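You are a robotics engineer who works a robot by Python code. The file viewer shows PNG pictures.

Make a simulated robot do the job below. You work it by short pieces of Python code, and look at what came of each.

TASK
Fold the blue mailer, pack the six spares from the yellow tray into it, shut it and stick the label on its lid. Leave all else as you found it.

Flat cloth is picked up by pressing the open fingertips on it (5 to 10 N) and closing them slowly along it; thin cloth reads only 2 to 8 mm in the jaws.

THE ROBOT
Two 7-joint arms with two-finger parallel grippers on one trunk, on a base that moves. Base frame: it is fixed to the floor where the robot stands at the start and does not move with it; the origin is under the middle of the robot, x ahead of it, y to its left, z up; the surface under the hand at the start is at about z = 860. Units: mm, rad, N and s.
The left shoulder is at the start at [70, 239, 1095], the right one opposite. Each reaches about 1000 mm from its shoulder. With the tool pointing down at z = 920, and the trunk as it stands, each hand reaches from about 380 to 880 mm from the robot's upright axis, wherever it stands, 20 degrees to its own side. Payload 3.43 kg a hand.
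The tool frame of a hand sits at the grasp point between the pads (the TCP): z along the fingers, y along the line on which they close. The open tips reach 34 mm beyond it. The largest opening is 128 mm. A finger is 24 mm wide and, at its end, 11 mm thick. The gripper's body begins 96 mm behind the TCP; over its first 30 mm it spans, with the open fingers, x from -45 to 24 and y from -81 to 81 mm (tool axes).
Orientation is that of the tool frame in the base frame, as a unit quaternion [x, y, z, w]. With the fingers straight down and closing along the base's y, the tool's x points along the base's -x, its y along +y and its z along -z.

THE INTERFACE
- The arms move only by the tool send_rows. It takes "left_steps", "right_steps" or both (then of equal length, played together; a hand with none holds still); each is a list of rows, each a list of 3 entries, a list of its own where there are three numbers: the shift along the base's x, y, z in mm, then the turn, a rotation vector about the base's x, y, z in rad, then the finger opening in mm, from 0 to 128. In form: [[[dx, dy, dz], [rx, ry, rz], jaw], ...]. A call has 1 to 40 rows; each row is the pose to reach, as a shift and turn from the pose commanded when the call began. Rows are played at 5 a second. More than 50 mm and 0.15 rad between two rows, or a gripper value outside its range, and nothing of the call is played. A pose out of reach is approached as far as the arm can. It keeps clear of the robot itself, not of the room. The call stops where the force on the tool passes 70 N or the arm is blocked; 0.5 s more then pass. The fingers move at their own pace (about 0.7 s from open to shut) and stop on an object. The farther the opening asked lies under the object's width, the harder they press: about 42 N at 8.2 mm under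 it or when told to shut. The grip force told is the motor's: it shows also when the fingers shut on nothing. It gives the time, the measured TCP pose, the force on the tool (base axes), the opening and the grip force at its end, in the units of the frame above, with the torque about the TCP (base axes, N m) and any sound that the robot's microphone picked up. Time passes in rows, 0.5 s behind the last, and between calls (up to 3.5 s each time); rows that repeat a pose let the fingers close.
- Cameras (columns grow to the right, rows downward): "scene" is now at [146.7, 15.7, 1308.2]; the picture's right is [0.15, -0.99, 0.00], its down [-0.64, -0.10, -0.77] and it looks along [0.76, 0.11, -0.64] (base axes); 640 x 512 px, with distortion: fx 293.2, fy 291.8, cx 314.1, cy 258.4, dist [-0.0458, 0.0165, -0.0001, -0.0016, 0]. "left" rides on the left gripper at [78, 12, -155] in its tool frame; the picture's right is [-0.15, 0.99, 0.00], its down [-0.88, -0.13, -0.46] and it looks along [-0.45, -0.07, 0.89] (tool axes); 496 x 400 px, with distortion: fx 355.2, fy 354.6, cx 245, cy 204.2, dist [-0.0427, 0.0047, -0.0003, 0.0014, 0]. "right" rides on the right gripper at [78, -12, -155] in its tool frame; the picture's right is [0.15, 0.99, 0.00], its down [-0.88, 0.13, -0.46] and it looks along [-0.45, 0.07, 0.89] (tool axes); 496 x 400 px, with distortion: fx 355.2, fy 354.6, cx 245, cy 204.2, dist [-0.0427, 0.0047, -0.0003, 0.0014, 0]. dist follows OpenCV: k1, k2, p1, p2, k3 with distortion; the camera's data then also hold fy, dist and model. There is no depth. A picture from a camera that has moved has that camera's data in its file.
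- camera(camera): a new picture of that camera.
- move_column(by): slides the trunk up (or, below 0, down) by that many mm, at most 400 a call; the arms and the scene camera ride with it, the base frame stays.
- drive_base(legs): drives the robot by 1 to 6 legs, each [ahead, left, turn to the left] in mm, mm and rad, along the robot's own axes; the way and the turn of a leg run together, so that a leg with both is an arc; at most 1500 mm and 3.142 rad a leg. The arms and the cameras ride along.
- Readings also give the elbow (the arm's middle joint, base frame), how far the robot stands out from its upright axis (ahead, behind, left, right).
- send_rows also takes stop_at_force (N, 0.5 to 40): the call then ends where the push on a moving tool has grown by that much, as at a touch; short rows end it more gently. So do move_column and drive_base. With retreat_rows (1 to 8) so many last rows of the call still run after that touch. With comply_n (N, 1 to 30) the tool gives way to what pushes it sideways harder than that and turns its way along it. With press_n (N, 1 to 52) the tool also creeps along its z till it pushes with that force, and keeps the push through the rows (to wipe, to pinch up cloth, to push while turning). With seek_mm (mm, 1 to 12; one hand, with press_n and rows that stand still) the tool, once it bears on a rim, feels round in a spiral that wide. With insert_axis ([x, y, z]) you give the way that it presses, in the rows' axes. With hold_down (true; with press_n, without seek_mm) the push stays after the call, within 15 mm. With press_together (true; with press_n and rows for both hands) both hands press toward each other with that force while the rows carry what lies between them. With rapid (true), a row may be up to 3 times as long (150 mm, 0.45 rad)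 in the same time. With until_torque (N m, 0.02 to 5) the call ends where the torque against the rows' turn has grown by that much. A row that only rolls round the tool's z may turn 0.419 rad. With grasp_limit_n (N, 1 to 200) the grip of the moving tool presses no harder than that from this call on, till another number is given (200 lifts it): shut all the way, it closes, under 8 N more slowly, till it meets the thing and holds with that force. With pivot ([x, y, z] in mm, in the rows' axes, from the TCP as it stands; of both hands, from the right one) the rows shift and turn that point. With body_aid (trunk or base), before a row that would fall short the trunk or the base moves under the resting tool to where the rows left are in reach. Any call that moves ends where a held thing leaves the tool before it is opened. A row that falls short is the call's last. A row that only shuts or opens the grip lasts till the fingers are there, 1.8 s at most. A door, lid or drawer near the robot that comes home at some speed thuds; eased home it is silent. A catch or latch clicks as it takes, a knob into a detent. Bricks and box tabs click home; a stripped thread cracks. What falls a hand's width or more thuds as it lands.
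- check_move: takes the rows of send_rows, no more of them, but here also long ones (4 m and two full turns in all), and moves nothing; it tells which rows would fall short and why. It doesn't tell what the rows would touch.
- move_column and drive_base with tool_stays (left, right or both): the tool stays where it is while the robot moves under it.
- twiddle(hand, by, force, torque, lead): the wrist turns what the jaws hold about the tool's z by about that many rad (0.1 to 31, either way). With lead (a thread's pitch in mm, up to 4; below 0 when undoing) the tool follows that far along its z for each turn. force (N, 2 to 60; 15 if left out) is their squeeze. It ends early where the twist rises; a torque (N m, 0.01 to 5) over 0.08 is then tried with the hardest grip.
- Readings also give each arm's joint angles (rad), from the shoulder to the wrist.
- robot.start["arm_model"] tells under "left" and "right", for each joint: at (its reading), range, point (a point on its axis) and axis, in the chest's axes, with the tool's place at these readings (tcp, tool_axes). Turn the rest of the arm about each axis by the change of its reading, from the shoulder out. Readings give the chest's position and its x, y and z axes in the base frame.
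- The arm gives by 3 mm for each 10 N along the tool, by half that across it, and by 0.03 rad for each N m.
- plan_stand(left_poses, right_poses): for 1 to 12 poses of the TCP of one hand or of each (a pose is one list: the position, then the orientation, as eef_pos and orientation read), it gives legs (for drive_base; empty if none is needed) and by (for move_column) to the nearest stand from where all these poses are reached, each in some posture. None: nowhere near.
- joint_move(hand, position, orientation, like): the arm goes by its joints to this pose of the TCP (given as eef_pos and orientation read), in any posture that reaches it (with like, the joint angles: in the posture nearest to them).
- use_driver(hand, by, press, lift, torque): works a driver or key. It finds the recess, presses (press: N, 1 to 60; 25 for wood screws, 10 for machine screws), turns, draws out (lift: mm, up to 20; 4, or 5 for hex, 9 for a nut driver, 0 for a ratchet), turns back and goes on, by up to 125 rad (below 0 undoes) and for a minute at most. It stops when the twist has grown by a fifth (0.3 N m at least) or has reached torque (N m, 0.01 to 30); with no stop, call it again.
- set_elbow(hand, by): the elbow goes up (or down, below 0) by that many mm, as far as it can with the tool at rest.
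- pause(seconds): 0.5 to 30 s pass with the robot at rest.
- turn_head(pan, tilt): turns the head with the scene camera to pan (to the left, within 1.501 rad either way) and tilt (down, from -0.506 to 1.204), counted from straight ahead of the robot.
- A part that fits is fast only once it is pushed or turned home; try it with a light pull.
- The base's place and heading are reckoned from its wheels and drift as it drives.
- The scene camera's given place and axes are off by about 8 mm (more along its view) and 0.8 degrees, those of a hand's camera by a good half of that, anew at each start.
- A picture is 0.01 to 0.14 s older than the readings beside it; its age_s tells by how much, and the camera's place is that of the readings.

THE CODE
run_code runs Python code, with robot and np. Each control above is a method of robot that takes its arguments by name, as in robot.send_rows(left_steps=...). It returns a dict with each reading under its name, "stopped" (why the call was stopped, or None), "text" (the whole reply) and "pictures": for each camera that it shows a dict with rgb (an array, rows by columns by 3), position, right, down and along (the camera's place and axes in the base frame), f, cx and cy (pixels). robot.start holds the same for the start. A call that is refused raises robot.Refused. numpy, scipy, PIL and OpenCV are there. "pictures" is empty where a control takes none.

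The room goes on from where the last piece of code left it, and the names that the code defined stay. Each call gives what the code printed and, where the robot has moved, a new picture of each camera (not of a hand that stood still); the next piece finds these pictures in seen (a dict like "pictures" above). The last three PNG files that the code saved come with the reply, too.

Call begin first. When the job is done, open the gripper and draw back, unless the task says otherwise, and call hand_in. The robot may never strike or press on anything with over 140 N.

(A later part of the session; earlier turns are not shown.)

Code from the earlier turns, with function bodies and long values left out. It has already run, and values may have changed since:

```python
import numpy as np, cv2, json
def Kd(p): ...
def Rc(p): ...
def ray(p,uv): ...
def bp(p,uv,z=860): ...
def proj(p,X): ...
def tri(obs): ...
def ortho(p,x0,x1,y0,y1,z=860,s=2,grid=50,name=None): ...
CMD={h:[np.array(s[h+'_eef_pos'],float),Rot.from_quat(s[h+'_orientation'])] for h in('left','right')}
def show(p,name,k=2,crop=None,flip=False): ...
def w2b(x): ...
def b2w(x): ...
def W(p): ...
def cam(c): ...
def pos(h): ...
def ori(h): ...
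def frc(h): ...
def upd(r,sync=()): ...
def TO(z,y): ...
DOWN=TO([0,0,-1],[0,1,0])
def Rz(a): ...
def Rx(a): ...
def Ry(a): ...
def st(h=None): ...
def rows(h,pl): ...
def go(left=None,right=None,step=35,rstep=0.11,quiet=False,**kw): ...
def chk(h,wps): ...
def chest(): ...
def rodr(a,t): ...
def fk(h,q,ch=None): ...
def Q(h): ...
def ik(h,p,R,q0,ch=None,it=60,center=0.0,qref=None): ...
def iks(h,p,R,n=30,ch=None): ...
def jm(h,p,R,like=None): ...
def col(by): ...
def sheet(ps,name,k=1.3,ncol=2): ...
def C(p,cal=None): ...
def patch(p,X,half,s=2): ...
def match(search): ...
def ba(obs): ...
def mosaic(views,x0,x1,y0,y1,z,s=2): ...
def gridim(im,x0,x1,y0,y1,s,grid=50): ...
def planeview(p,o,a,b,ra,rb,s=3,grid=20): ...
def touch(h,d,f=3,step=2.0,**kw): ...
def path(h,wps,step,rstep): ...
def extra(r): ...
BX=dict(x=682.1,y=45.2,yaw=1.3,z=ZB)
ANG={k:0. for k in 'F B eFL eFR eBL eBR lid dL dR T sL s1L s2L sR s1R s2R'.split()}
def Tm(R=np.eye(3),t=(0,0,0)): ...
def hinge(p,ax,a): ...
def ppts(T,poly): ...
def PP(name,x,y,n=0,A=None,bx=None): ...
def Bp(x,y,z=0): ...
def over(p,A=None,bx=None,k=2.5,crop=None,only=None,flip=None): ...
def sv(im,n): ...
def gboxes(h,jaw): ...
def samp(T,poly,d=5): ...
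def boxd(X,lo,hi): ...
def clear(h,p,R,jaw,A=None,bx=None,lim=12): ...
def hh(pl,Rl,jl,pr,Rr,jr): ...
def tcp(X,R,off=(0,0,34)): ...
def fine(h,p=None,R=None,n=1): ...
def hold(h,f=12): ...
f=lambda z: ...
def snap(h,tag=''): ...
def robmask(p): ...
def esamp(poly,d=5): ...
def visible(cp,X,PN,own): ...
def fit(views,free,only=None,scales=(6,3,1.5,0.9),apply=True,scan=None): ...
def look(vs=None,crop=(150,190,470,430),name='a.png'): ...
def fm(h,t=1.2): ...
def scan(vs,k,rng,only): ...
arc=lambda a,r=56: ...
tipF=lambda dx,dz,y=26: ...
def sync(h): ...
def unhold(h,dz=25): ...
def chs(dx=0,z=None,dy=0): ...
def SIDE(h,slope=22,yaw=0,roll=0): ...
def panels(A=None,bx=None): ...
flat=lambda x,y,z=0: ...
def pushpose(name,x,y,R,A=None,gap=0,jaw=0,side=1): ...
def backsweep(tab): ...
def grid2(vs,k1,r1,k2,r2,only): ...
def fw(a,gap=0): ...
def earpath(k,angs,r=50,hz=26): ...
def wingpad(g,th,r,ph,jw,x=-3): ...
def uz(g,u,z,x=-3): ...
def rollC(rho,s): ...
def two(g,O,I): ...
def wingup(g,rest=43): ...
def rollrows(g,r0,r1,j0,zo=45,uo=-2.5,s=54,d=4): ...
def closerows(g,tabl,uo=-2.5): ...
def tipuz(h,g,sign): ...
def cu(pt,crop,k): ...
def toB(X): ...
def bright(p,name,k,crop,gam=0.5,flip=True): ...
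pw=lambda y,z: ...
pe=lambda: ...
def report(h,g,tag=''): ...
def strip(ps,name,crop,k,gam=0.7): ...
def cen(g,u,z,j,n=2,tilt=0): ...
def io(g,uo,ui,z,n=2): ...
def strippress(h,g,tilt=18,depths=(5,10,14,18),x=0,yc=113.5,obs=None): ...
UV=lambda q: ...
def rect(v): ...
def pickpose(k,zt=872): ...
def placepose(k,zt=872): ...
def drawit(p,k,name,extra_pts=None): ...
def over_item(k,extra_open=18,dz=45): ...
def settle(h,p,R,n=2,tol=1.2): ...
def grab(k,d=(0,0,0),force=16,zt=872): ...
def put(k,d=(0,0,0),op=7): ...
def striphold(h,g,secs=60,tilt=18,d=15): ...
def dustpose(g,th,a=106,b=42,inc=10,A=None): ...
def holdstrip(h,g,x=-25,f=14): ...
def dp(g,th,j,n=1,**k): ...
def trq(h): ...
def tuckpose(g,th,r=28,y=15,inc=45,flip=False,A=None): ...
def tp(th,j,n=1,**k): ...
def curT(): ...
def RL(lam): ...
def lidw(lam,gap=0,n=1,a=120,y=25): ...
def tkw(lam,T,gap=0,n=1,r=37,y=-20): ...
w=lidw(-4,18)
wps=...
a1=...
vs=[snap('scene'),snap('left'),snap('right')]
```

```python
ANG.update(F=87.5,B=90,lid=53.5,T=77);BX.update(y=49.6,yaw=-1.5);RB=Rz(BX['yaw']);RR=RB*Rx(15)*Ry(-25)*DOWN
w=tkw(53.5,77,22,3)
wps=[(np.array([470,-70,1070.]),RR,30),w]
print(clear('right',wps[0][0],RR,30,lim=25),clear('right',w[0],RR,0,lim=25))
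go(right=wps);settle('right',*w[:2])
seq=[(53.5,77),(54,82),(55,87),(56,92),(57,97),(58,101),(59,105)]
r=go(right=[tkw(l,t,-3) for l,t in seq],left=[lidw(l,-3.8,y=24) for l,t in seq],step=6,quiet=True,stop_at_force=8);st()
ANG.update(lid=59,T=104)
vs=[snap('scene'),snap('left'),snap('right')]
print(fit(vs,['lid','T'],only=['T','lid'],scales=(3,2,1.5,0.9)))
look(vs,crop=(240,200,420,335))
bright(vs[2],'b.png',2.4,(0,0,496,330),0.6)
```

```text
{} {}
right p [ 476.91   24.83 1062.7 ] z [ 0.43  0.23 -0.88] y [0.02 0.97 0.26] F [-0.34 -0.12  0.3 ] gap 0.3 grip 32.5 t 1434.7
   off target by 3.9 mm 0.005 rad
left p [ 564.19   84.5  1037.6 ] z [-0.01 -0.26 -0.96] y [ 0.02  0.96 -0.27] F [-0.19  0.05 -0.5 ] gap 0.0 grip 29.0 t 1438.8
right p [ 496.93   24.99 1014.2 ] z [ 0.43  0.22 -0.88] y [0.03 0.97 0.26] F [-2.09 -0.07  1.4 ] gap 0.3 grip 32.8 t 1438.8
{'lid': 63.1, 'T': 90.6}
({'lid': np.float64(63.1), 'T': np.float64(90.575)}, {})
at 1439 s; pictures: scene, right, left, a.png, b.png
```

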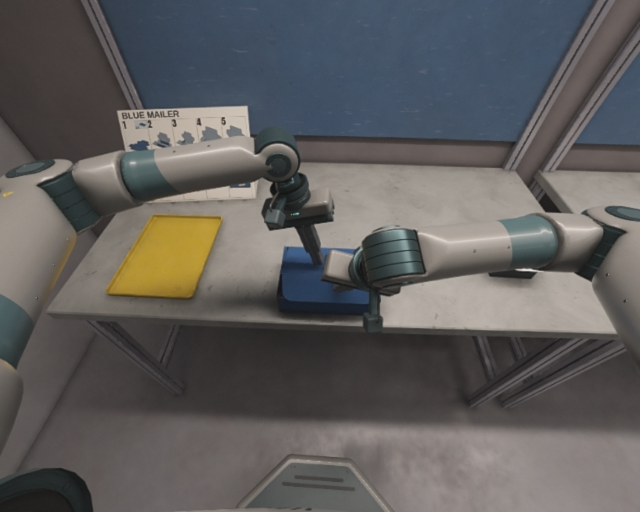

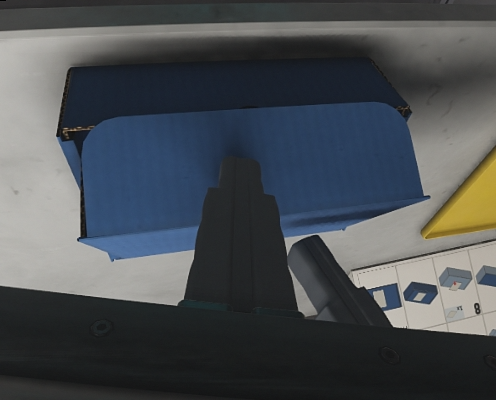

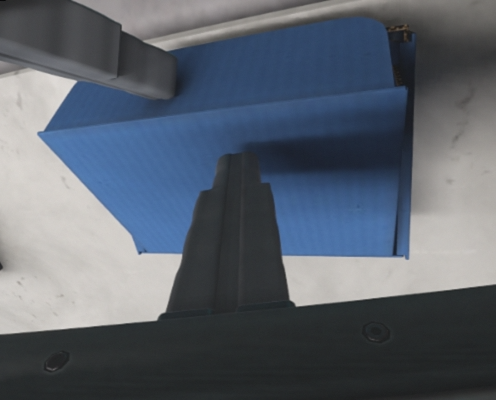

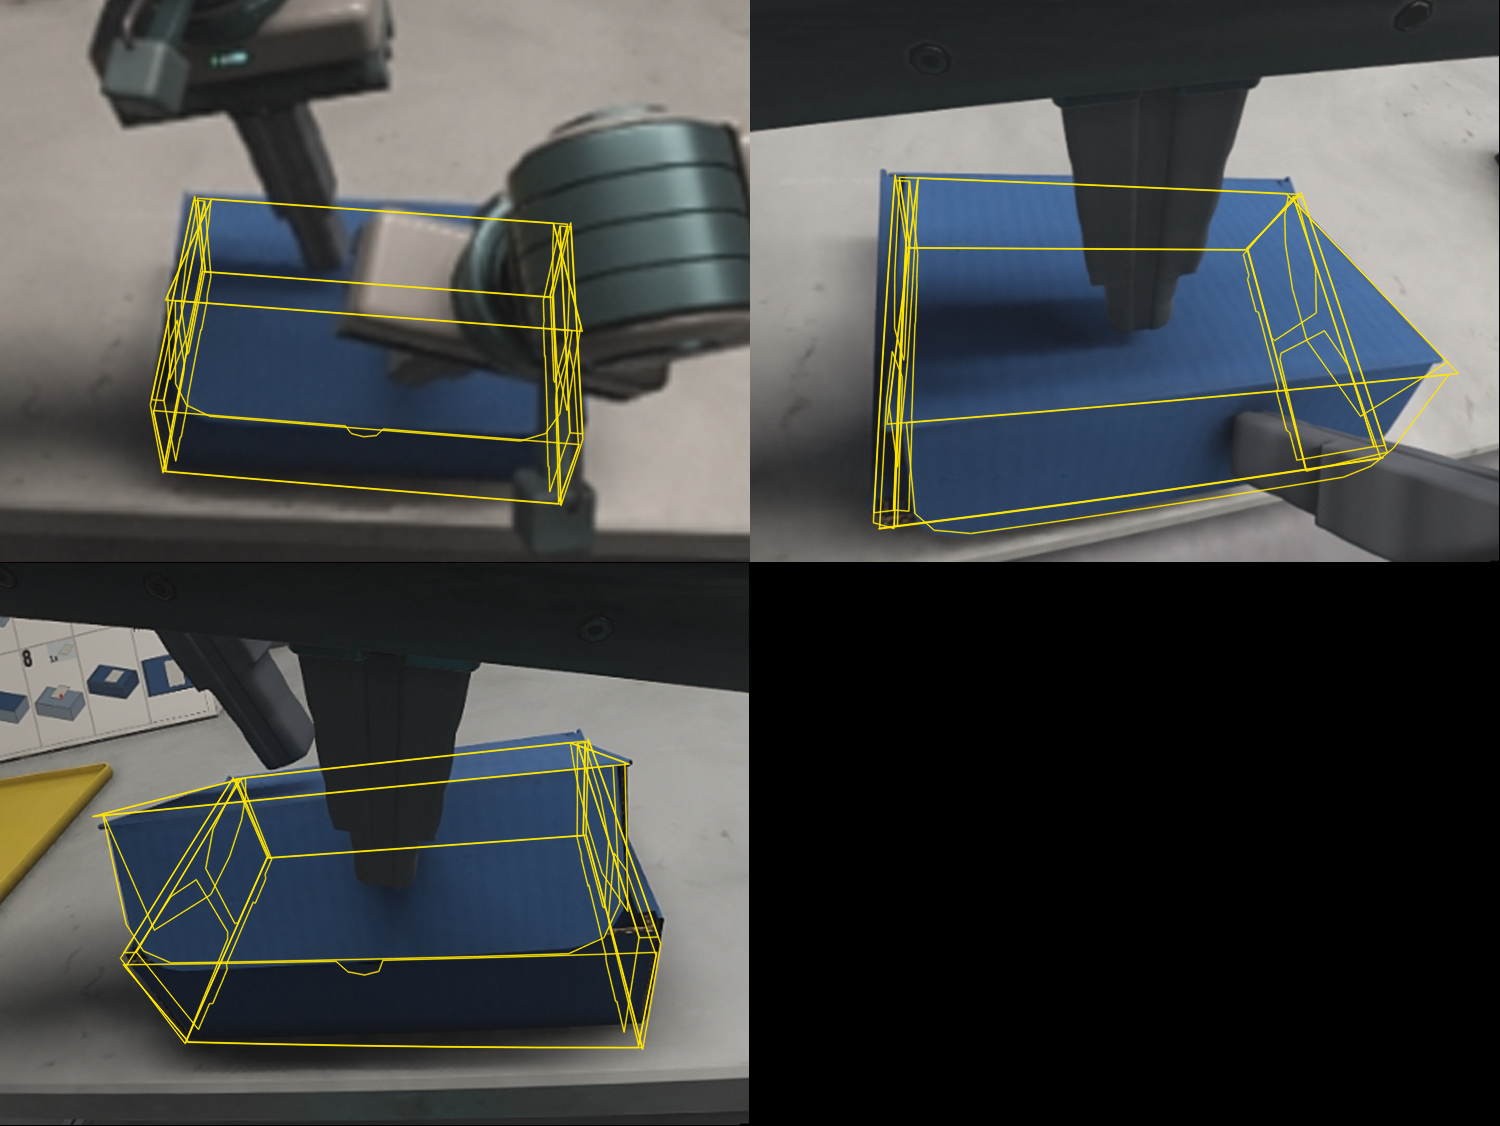

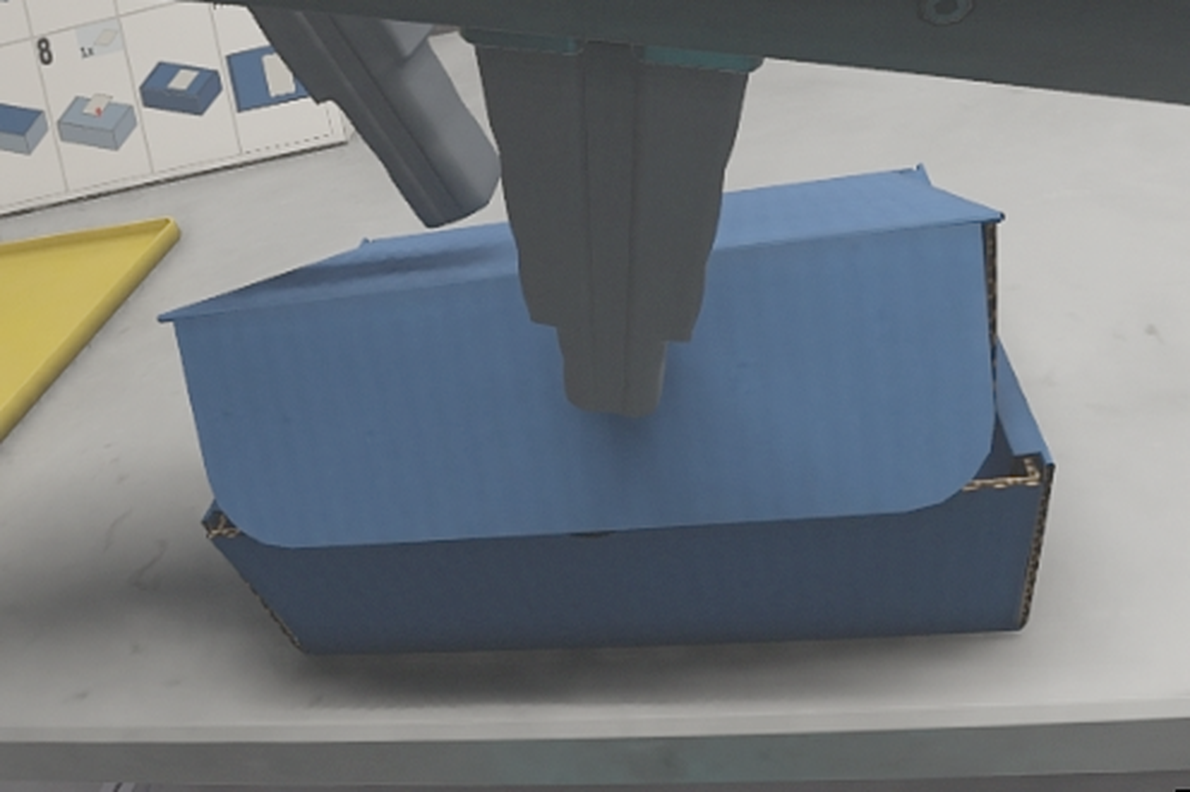

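```python
pr=CMD['right'][0].copy();pl=CMD['left'][0].copy()
go(left=[(pl+[5,0,15],None,0),(pl+[25,10,55],None,0,2)],right=[(pr+[-2,0,10],None,0,2),(pr+[-6,0,22],None,0,2),(pr+[-25,0,40],None,0,2)],step=8,quiet=True);st()
upd(robot.pause(seconds=2))
vs=[snap('scene'),snap('left'),snap('right')]
BX.update(x=591,y=51,yaw=-2.2);ANG.update(lid=50,T=80)
print(fit(vs,['x','y','yaw','lid','T'],only=['T','lid','B','F','s1R','s1L'],scales=(5,3,2,1.5,0.9)))
look(vs,crop=(240,200,420,335))
```

```text
left p [ 589.97   93.89 1094.  ] z [-0.01 -0.26 -0.96] y [ 0.02  0.96 -0.27] F [ 0.   0.  -0.2] gap 0.0 grip 29.0 t 1441.0
right p [ 471.68   23.84 1052.2 ] z [ 0.43  0.22 -0.88] y [0.03 0.97 0.26] F [-0.6   0.47  0.2 ] gap 0.3 grip 32.6 t 1441.0
{'x': 589.5, 'y': 50.5, 'yaw': 1.0, 'lid': 45.5, 'T': 77.6}
({'lid': np.float64(45.5), 'T': np.float64(77.625)}, {'x': np.float64(589.5), 'y': np.float64(50.525), 'yaw': np.float64(0.9949999999999998)})
at 1443 s; pictures: scene, right, left, a.png
```

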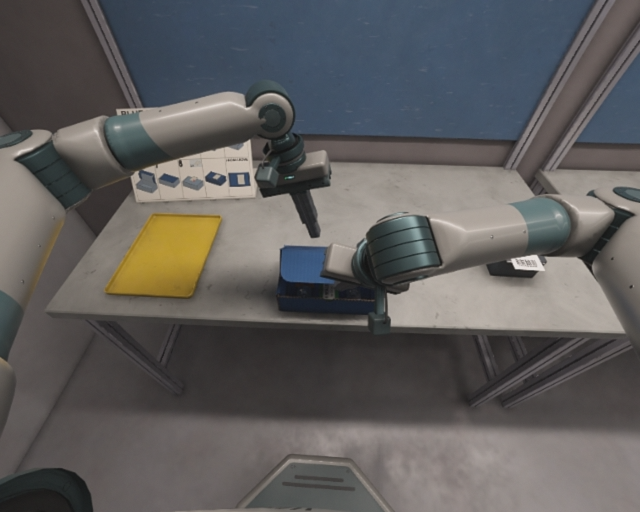

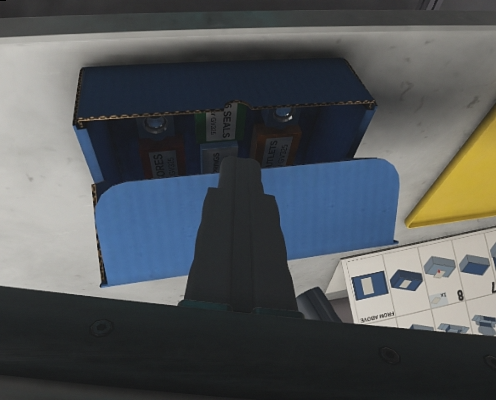

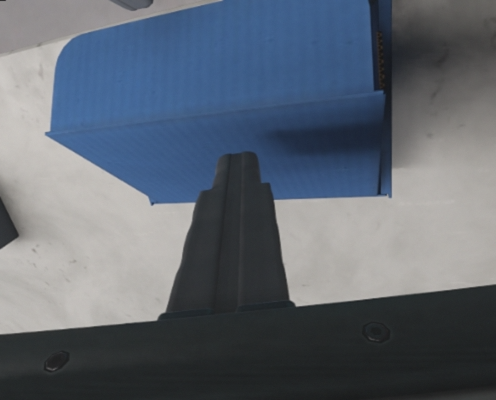

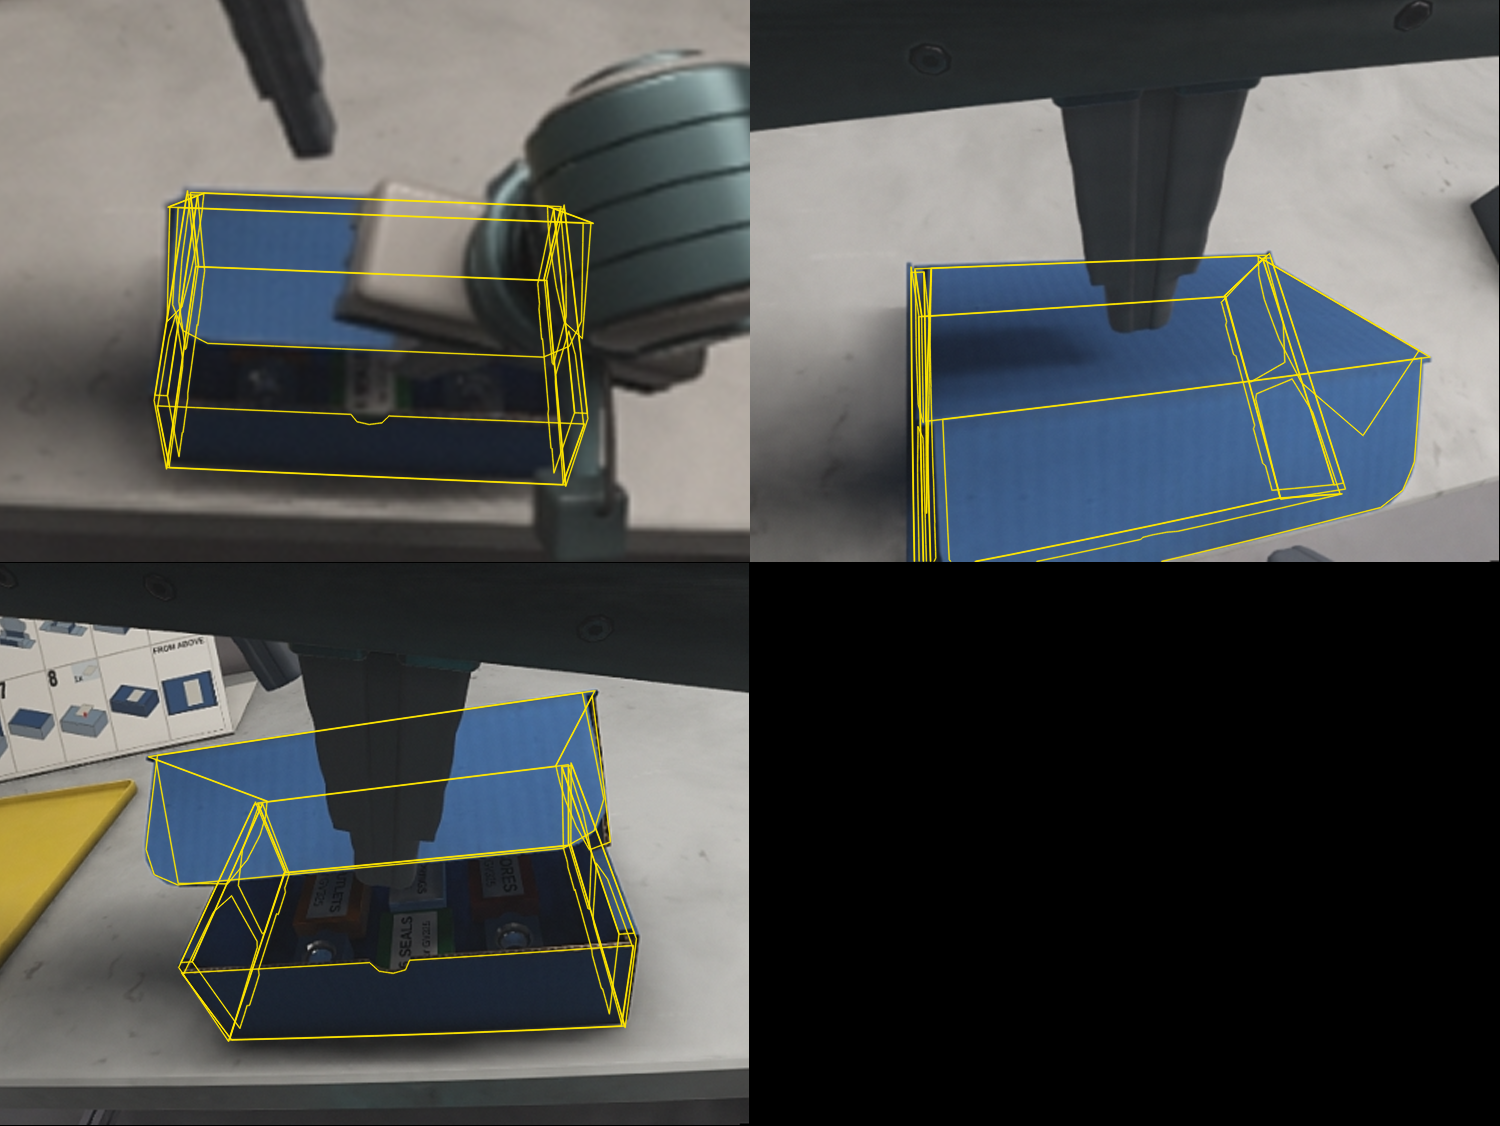

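```python
RB=Rz(BX['yaw']);ey=RB.apply([0,1,0])
Rb=RB*Ry(4)*DOWN
pb=lambda gap,z:tcp(Bp(80.5+12+gap,0,z),Rb)
RR=RB*Ry(-15)*DOWN
def tkw(lam,T,gap=0,n=1,r=38,y=0):
    return (pushpose('T',307.5+r,y,RR,{'lid':lam,'T':T},gap),RR,0,n)
print(clear('left',pb(0,35),Rb,90,lim=25))
for l,t in ((45.5,77.6),(55,107),(70,107)):
    w=tkw(l,t);print(hh(pb(0,35),Rb,90,w[0],RR,0),clear('right',w[0],RR,0,{'lid':l,'T':t},lim=15))
go(left=[(pb(14,175),Rb,90),(pb(14,35),Rb,90,2)],quiet=True);settle('left',pb(10,35),Rb)
r=go(left=[(pb(-4,35),Rb,90)],step=1.5,stop_at_force=1.8,quiet=True);print(toB(pos('left')+ori('left').apply([0,0,34])),frc('left'))
w=tkw(45.5,77.6,14,3)
go(right=[(CMD['right'][0]+[0,10,25],RR,0),w],quiet=True);settle('right',*w[:2])
vs=[snap('scene'),snap('left'),snap('right')]
print(fit(vs,['x','y','yaw','lid','T'],only=['T','lid','B','F','s1R','s1L'],scales=(3,2,1.5,0.9)))
look(vs,crop=(240,200,420,335))
```

```text
{'B': (1.7, 'f-'), 'lid': (4.3, 'f+')}
(70.5, 'cam', 'f+') {'T': (3.4, 'f-')}
(70.5, 'cam', 'side') {'T': (3.3, 'f+')}
(78.3, 'cam', 'side') {'lid': (13.4, 'f+'), 'T': (3.1, 'f-')}
STOPPED stopped in row 8 (left hand): the force on the tool changed by as much as was asked; the commanded pose now lies on the row's line, as far along as the tool got
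[94.8  0.7 35. ] [ 0.14 -0.24  0.  ]
{'x': 593.4, 'y': 51.1, 'yaw': 0.8, 'lid': 46.7, 'T': 70.0}
({'lid': np.float64(46.725), 'T': np.float64(70.05)}, {'x': np.float64(593.35), 'y': np.float64(51.125), 'yaw': np.float64(0.8374999999999998)})
at 1453 s; pictures: scene, right, left, a.png
```

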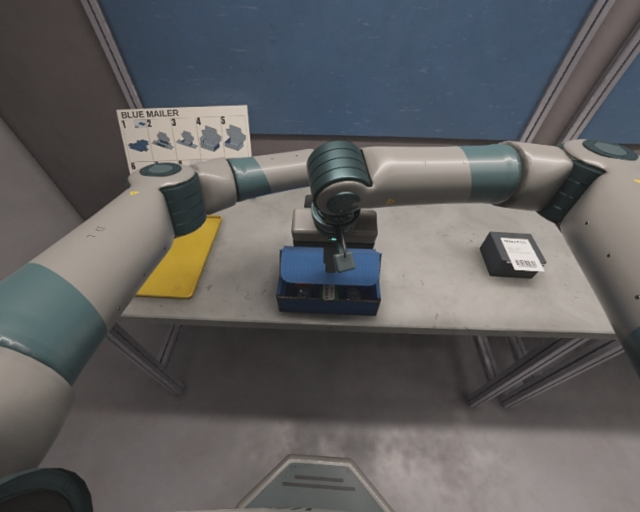

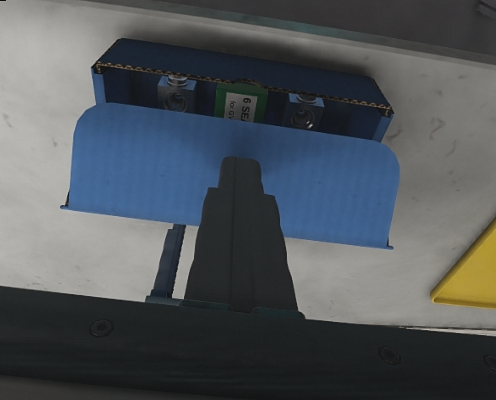

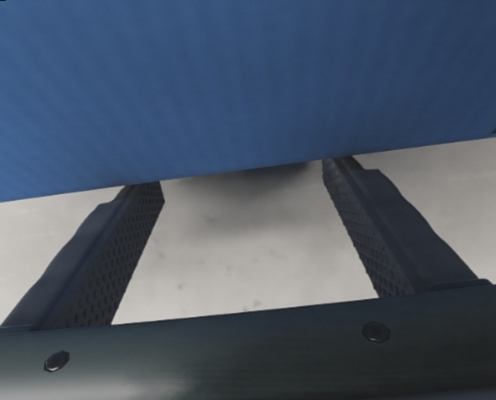

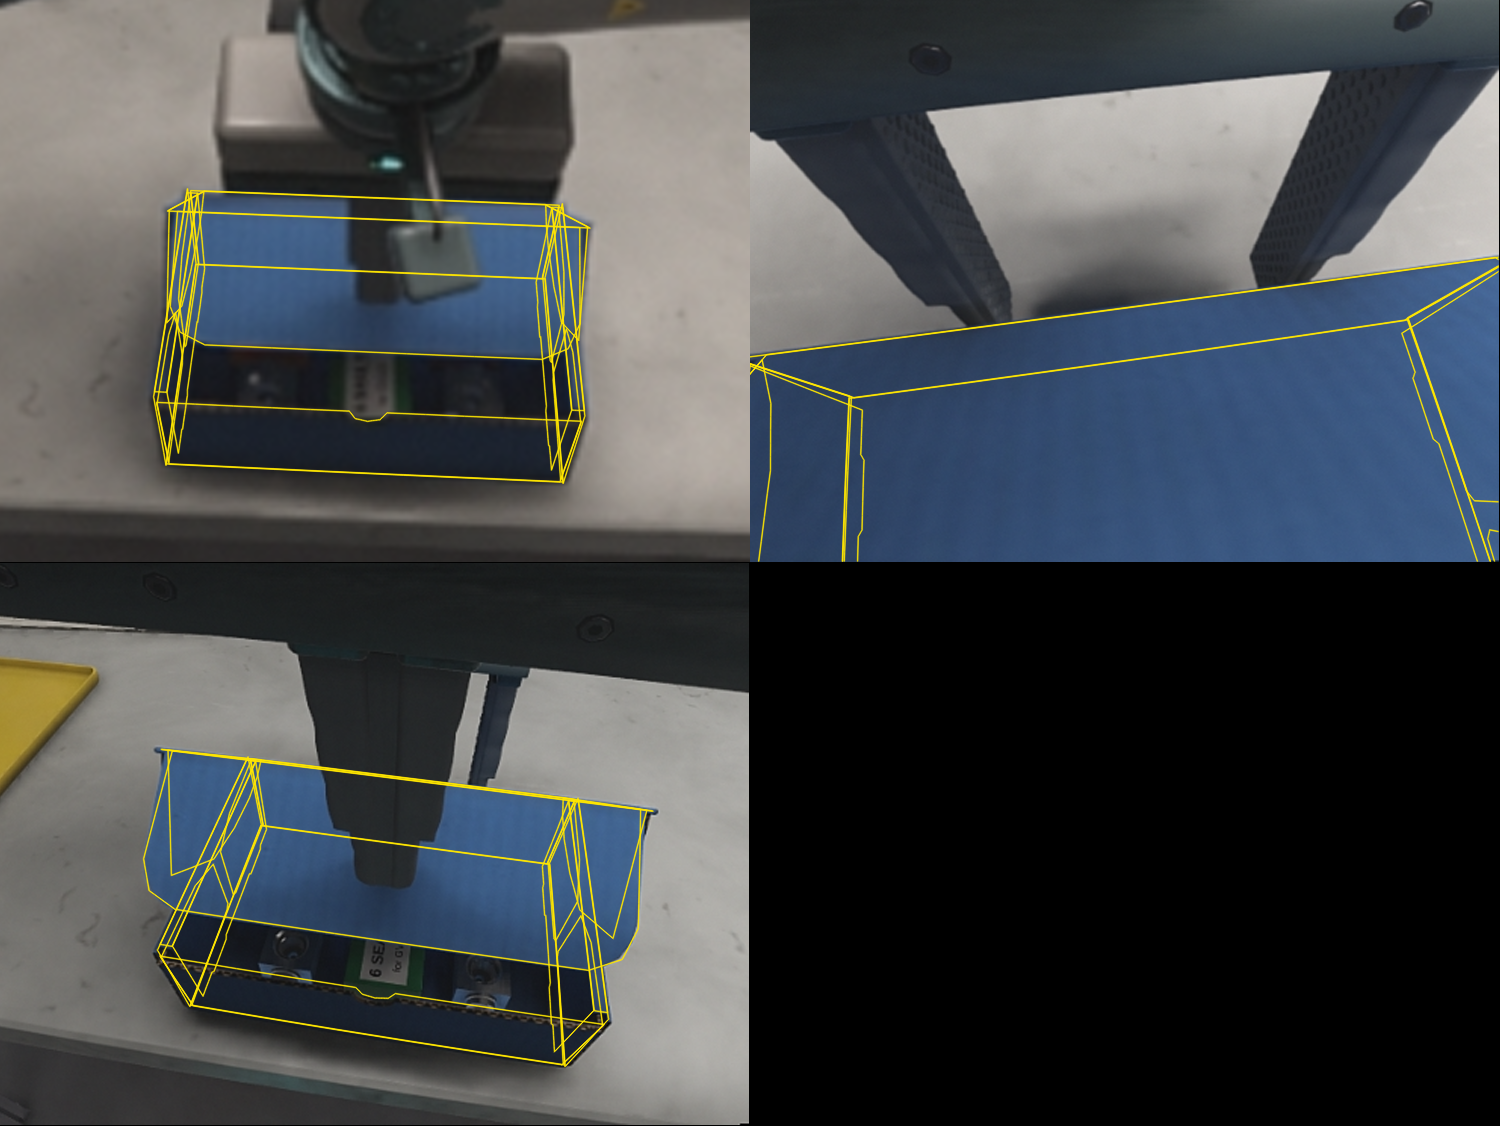

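```python
BX.update(x=593.5,y=50.8,yaw=0.9);ANG.update(B=89)
seq=[(46,72),(46,78),(46.5,84),(47,90),(48,96),(49,102),(50,107)]
r=go(right=[tkw(l,t,-3) for l,t in seq],step=5,quiet=True,stop_at_force=9);st()
ANG.update(lid=52,T=103)
vs=[snap('scene'),snap('left'),snap('right')]
print(fit([vs[0],vs[2]],['x','yaw','lid','T'],only=['T','lid','F','s1R','s1L'],scales=(5,3,2,1.5,0.9)))
look(vs,crop=(240,200,420,335))
```

```text
left p [687.92  52.51 933.  ] z [-0.07 -0.   -1.  ] y [-0.01  1.   -0.  ] F [ 2.73 -0.62  0.  ] gap 89.8 grip 0.1 t 1455.1
right p [ 524.37   49.56 1040.7 ] z [ 0.25  0.01 -0.97] y [-0.02  1.    0.  ] F [-3.05  0.19  1.1 ] gap 0.3 grip 32.8 t 1455.1
{'x': 590.2, 'yaw': 0.8, 'lid': 67.5, 'T': 95.9}
({'lid': np.float64(67.5), 'T': np.float64(95.925)}, {'x': np.float64(590.175), 'yaw': np.float64(0.8325)})
at 1455 s; pictures: scene, right, a.png
```

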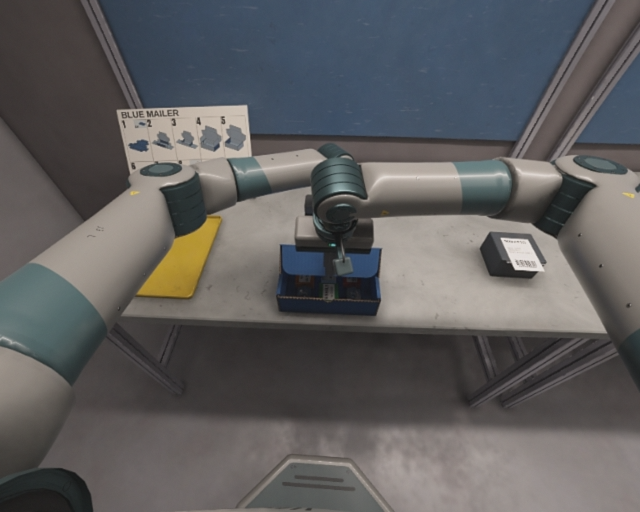

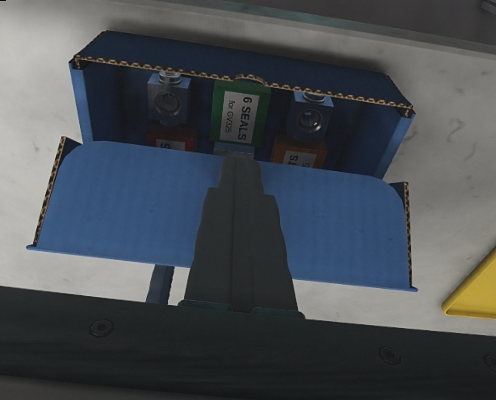

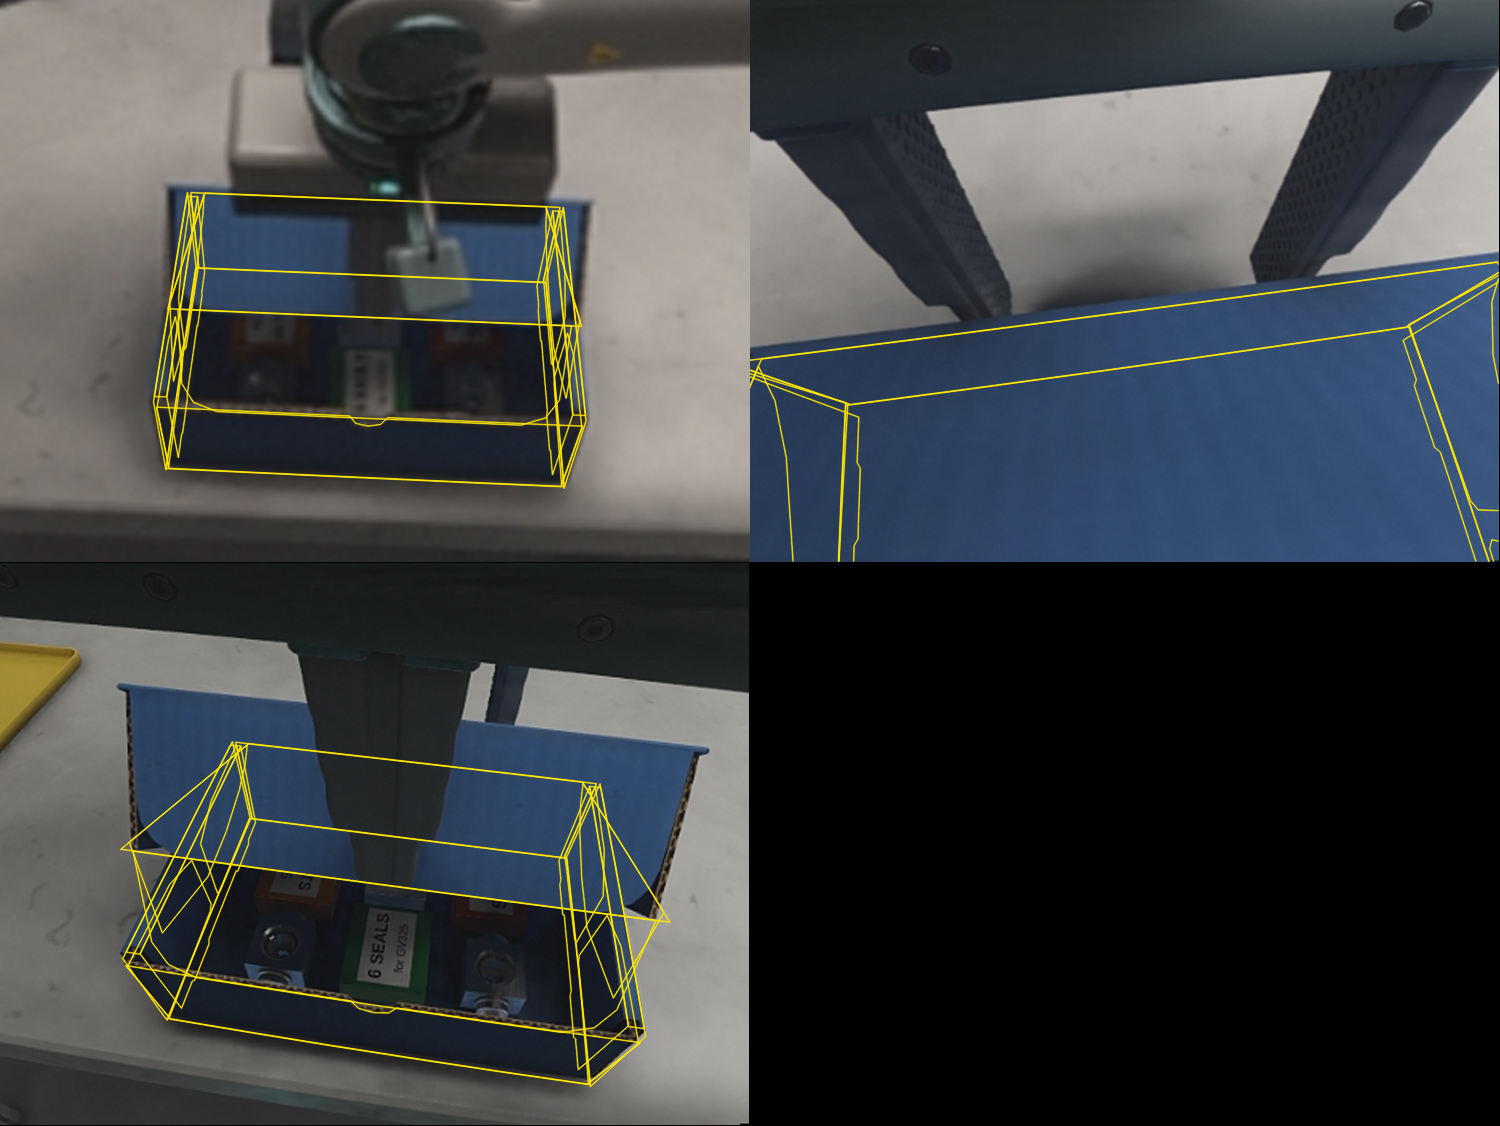

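```python
BX.update(x=593,y=50.8,yaw=0.9);ANG.update(B=89,lid=41,T=110,F=86)
print(fit([vs[0],vs[2]],['x','lid','T'],only=['T','lid','F','s1R','s1L'],scales=(3,2,1.5,0.9)))
look(vs,crop=(240,200,420,335))
T=panels()['T'][0];X=pos('right')+ori('right').apply([-12,0,34]);print(np.linalg.inv(T)@np.r_[X,1]-[307.5,0,0,0],toB(X))
```

```text
{'x': 592.2, 'lid': 43.0, 'T': 106.9}
({'lid': np.float64(42.975), 'T': np.float64(106.9)}, {'x': np.float64(592.225)})
[48.97  0.   -0.32  1.  ] [-47.6   0.1 147.5]
at 1455 s; pictures: a.png
```

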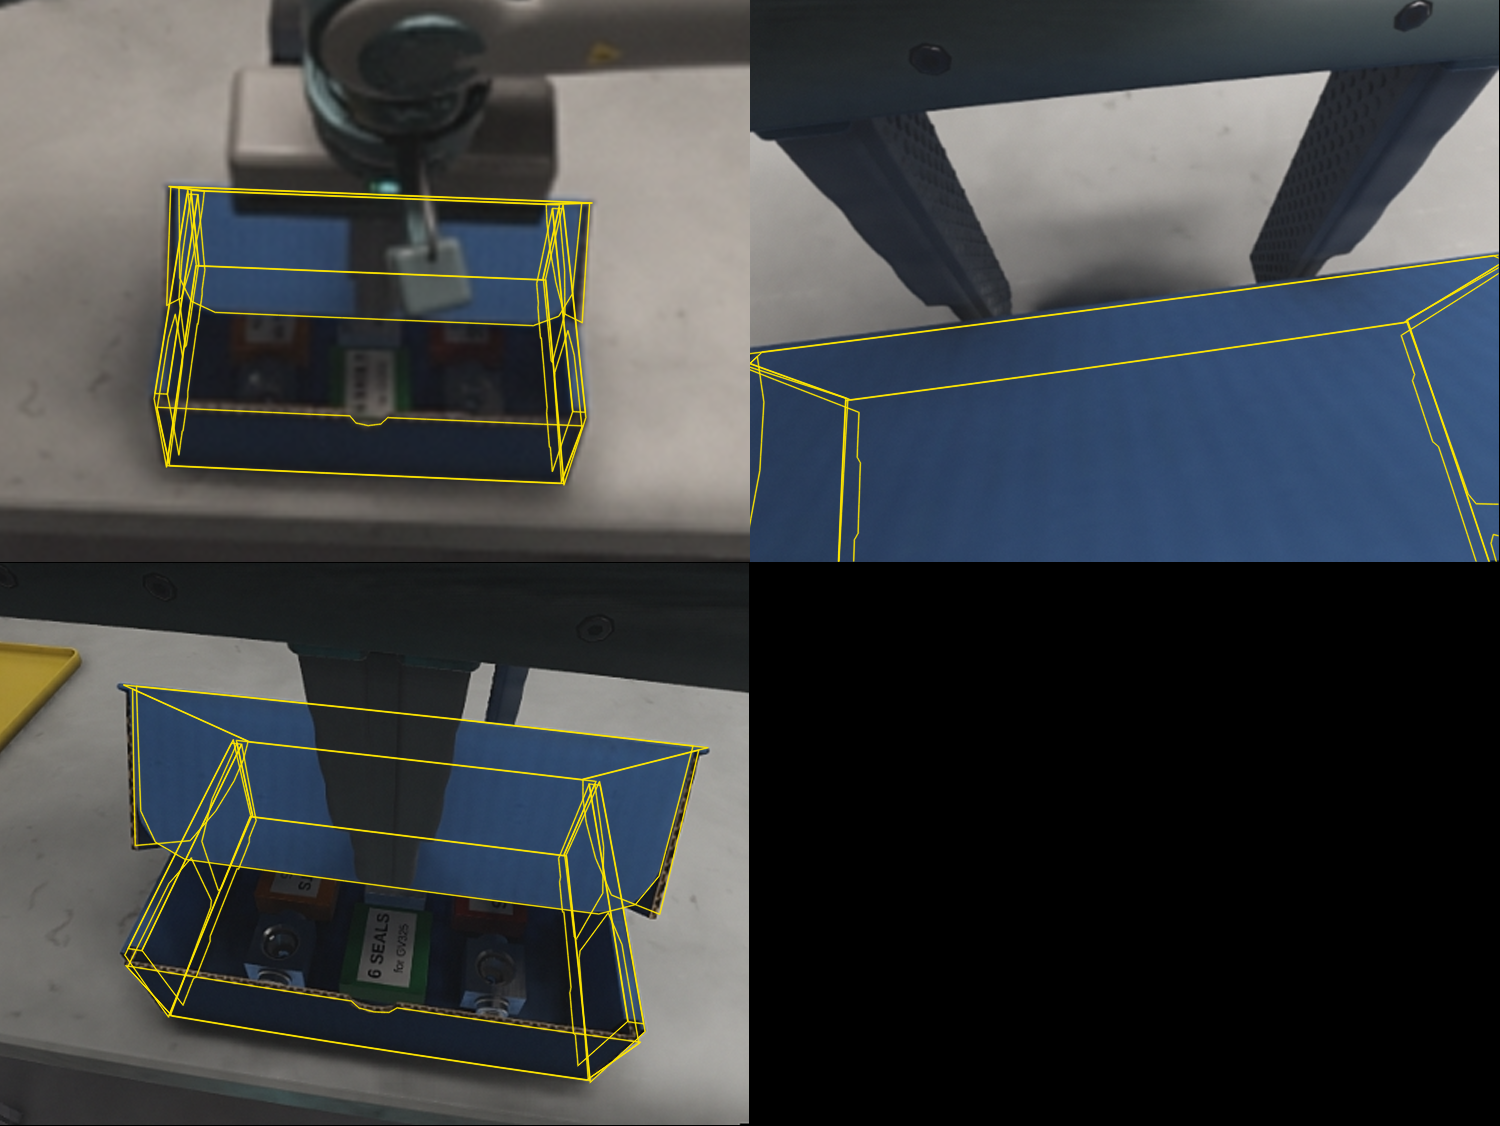

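```python
seq=[(l,106) for l in (46,50,54,58,62,65,68,70)]
r=go(right=[tkw(l,t,-2.7,r=49) for l,t in seq],step=6,quiet=True,stop_at_force=7);st()
ANG.update(lid=68,T=106)
vs=[snap('scene'),snap('left'),snap('right')]
print(fit([vs[0],vs[2]],['lid','T'],only=['T','lid'],scales=(3,2,1.5,0.9)))
look(vs,crop=(240,200,420,335))
bright(vs[2],'b.png',2.4,(0,0,496,330),0.6)
```

```text
left p [687.92  52.51 933.2 ] z [-0.07 -0.   -1.  ] y [-0.01  1.   -0.  ] F [ 3.47 -0.2  -0.4 ] gap 89.8 grip 0.0 t 1458.7
right p [506.23  48.28 978.5 ] z [ 0.26  0.01 -0.97] y [-0.02  1.    0.01] F [-1.67 -0.07  1.3 ] gap 0.3 grip 32.5 t 1458.7
{'lid': 75.0, 'T': 96.4}
({'lid': np.float64(74.975), 'T': np.float64(96.4)}, {})
at 1459 s; pictures: scene, right, a.png, b.png
```

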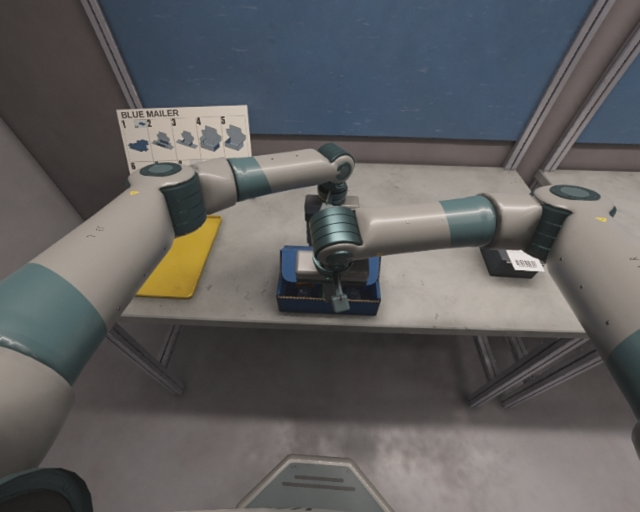

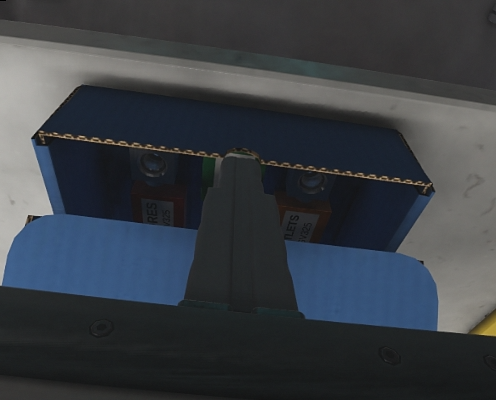

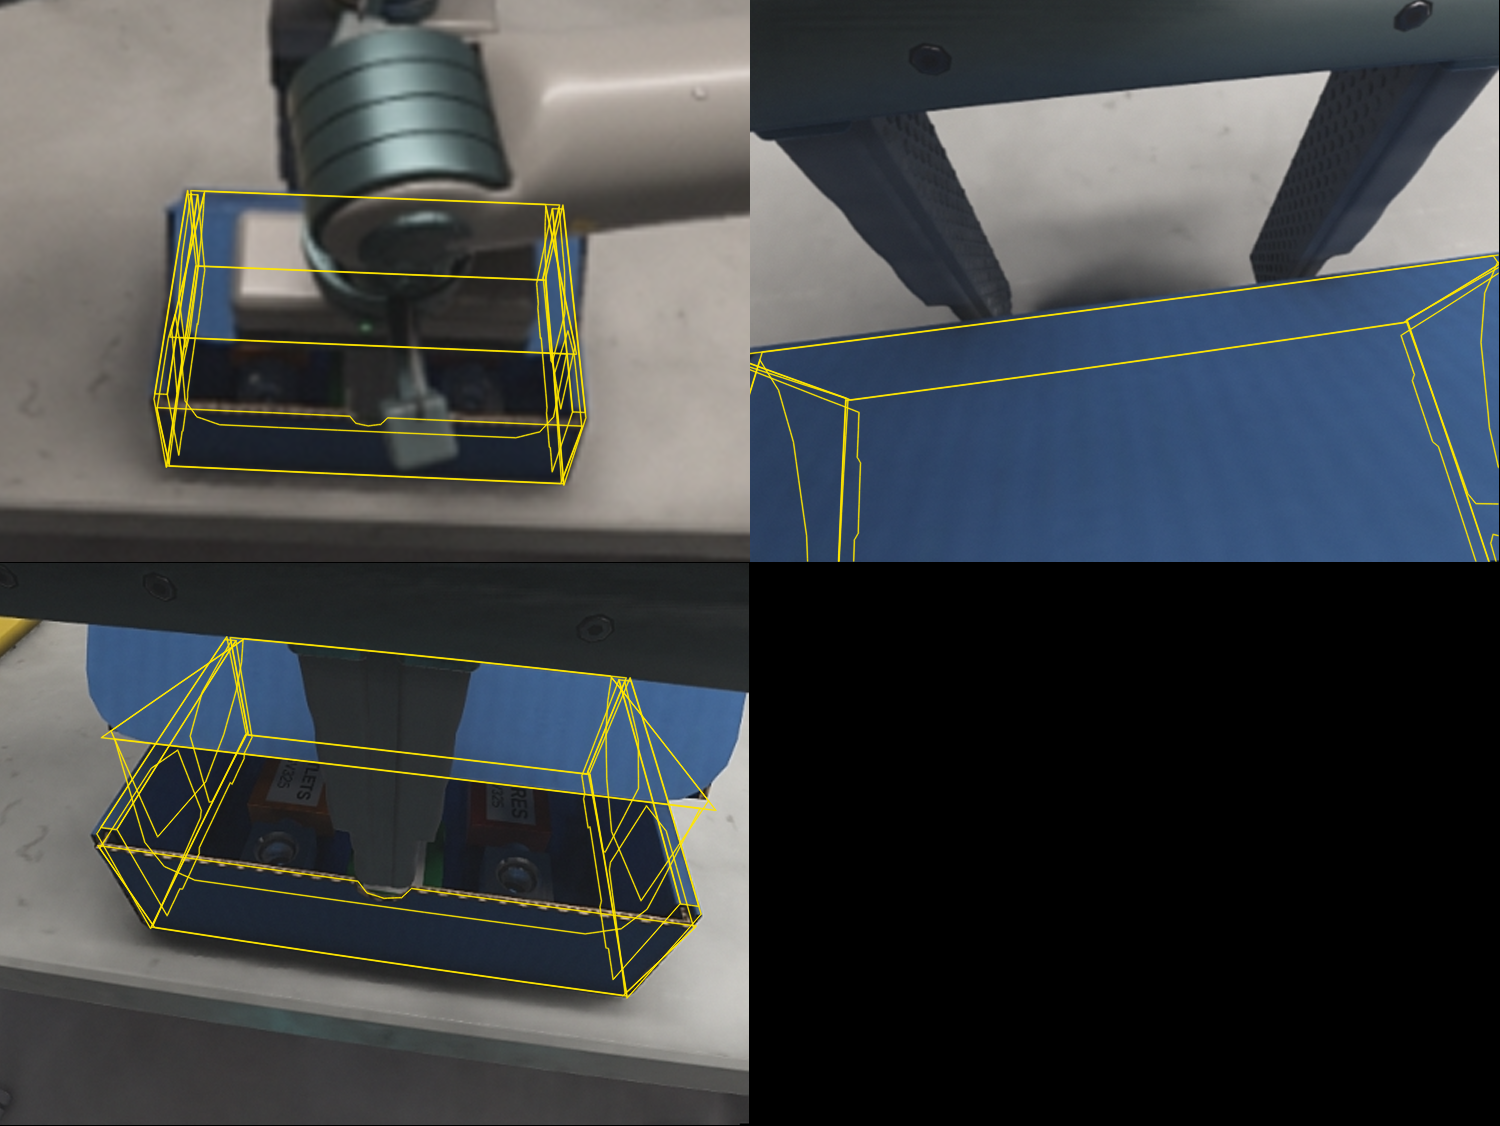

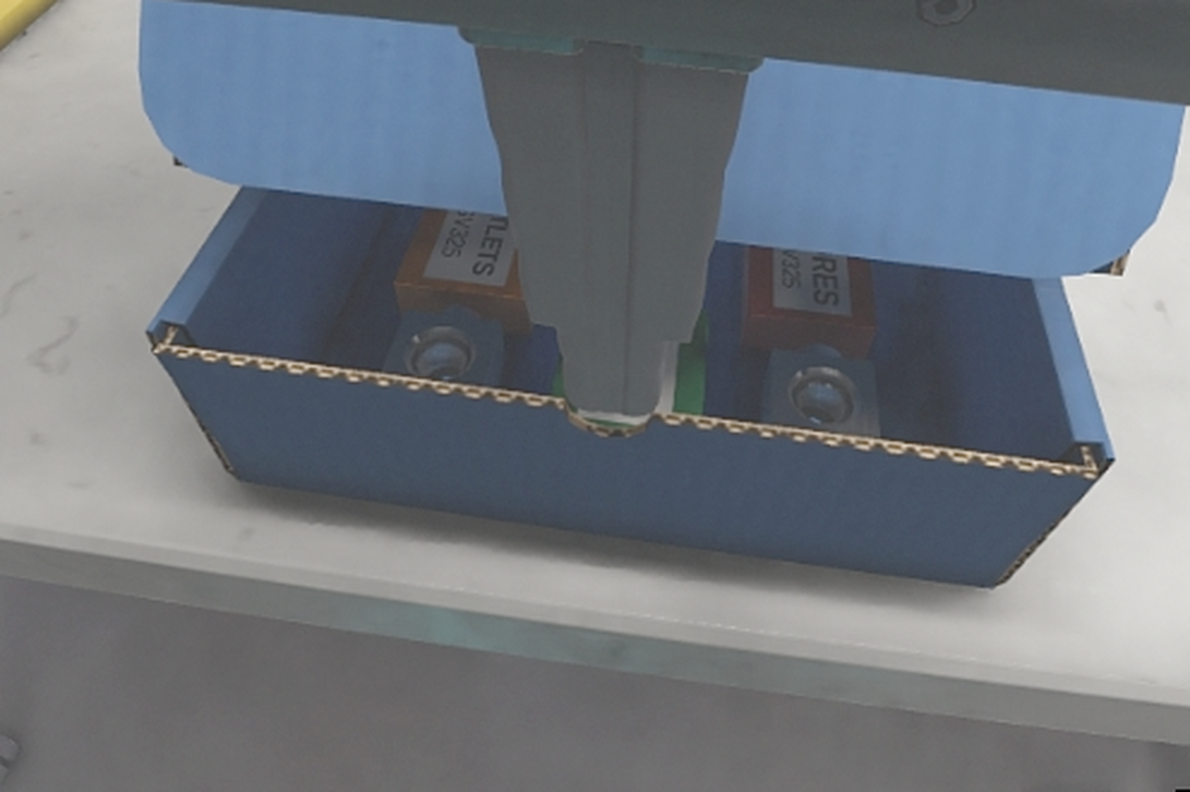

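```python
pr=CMD['right'][0].copy()
go(right=[(pr+[-6,0,8],None,0),(pr+[-40,0,20],None,0),(pr+[-55,0,60],None,0,2)],step=12,quiet=True)
ANG.update(lid=46,T=86)
def RL(lam): return RB*Rx(-15)*Ry(5)*DOWN
def lidw(lam,gap=-3.8,n=1,a=115,y=30):
    R=RL(lam);return (pushpose('lid',154.5+a,y,R,{'lid':lam},gap),R,0,n)
for l,t in ((46,86),(54,106),(66,106),(73,106)):
    a=lidw(l);b=tkw(min(l,66),t,-2.7,r=52);print(l,hh(a[0],a[1],0,b[0],b[1],0))
w=lidw(46,14,3)
go(left=[(pb(14,35),Rb,90),(pb(14,150),Rb,60),(w[0]+[25,0,25],w[1],0),w],quiet=True);settle('left',*w[:2])
go(left=[lidw(l) for l in (46,49,52,54)],step=6,quiet=True,stop_at_force=5);st()
vs=[snap('scene'),snap('left'),snap('right')];ANG.update(lid=54)
print(fit(vs,['x','y','yaw','lid','T'],only=['T','lid','F','s1R','s1L'],scales=(3,2,1.5,0.9)))
look(vs,crop=(240,200,420,335))
```

```text
46 (18.7, 'cam', 'body')
54 (34.7, 'cam', 'body')
66 (38.7, 'cam', 'wr')
73 (29.6, 'cam', 'body')
left p [ 589.04   90.41 1047.1 ] z [-0.08 -0.26 -0.96] y [-0.01  0.97 -0.26] F [1.   0.25 0.6 ] gap 0.0 grip 32.8 t 1468.5
right p [ 451.66   50.48 1038.  ] z [ 0.26  0.01 -0.97] y [-0.02  1.    0.  ] F [ 0.35 -0.61 -0.2 ] gap 0.3 grip 32.7 t 1468.5
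{'x': 590.9, 'y': 53.8, 'yaw': 0.6, 'lid': 53.0, 'T': 81.8}
({'lid': np.float64(53.025), 'T': np.float64(81.825)}, {'x': np.float64(590.875), 'y': np.float64(53.775), 'yaw': np.float64(0.6000000000000001)})
at 1469 s; pictures: scene, right, left, a.png
```

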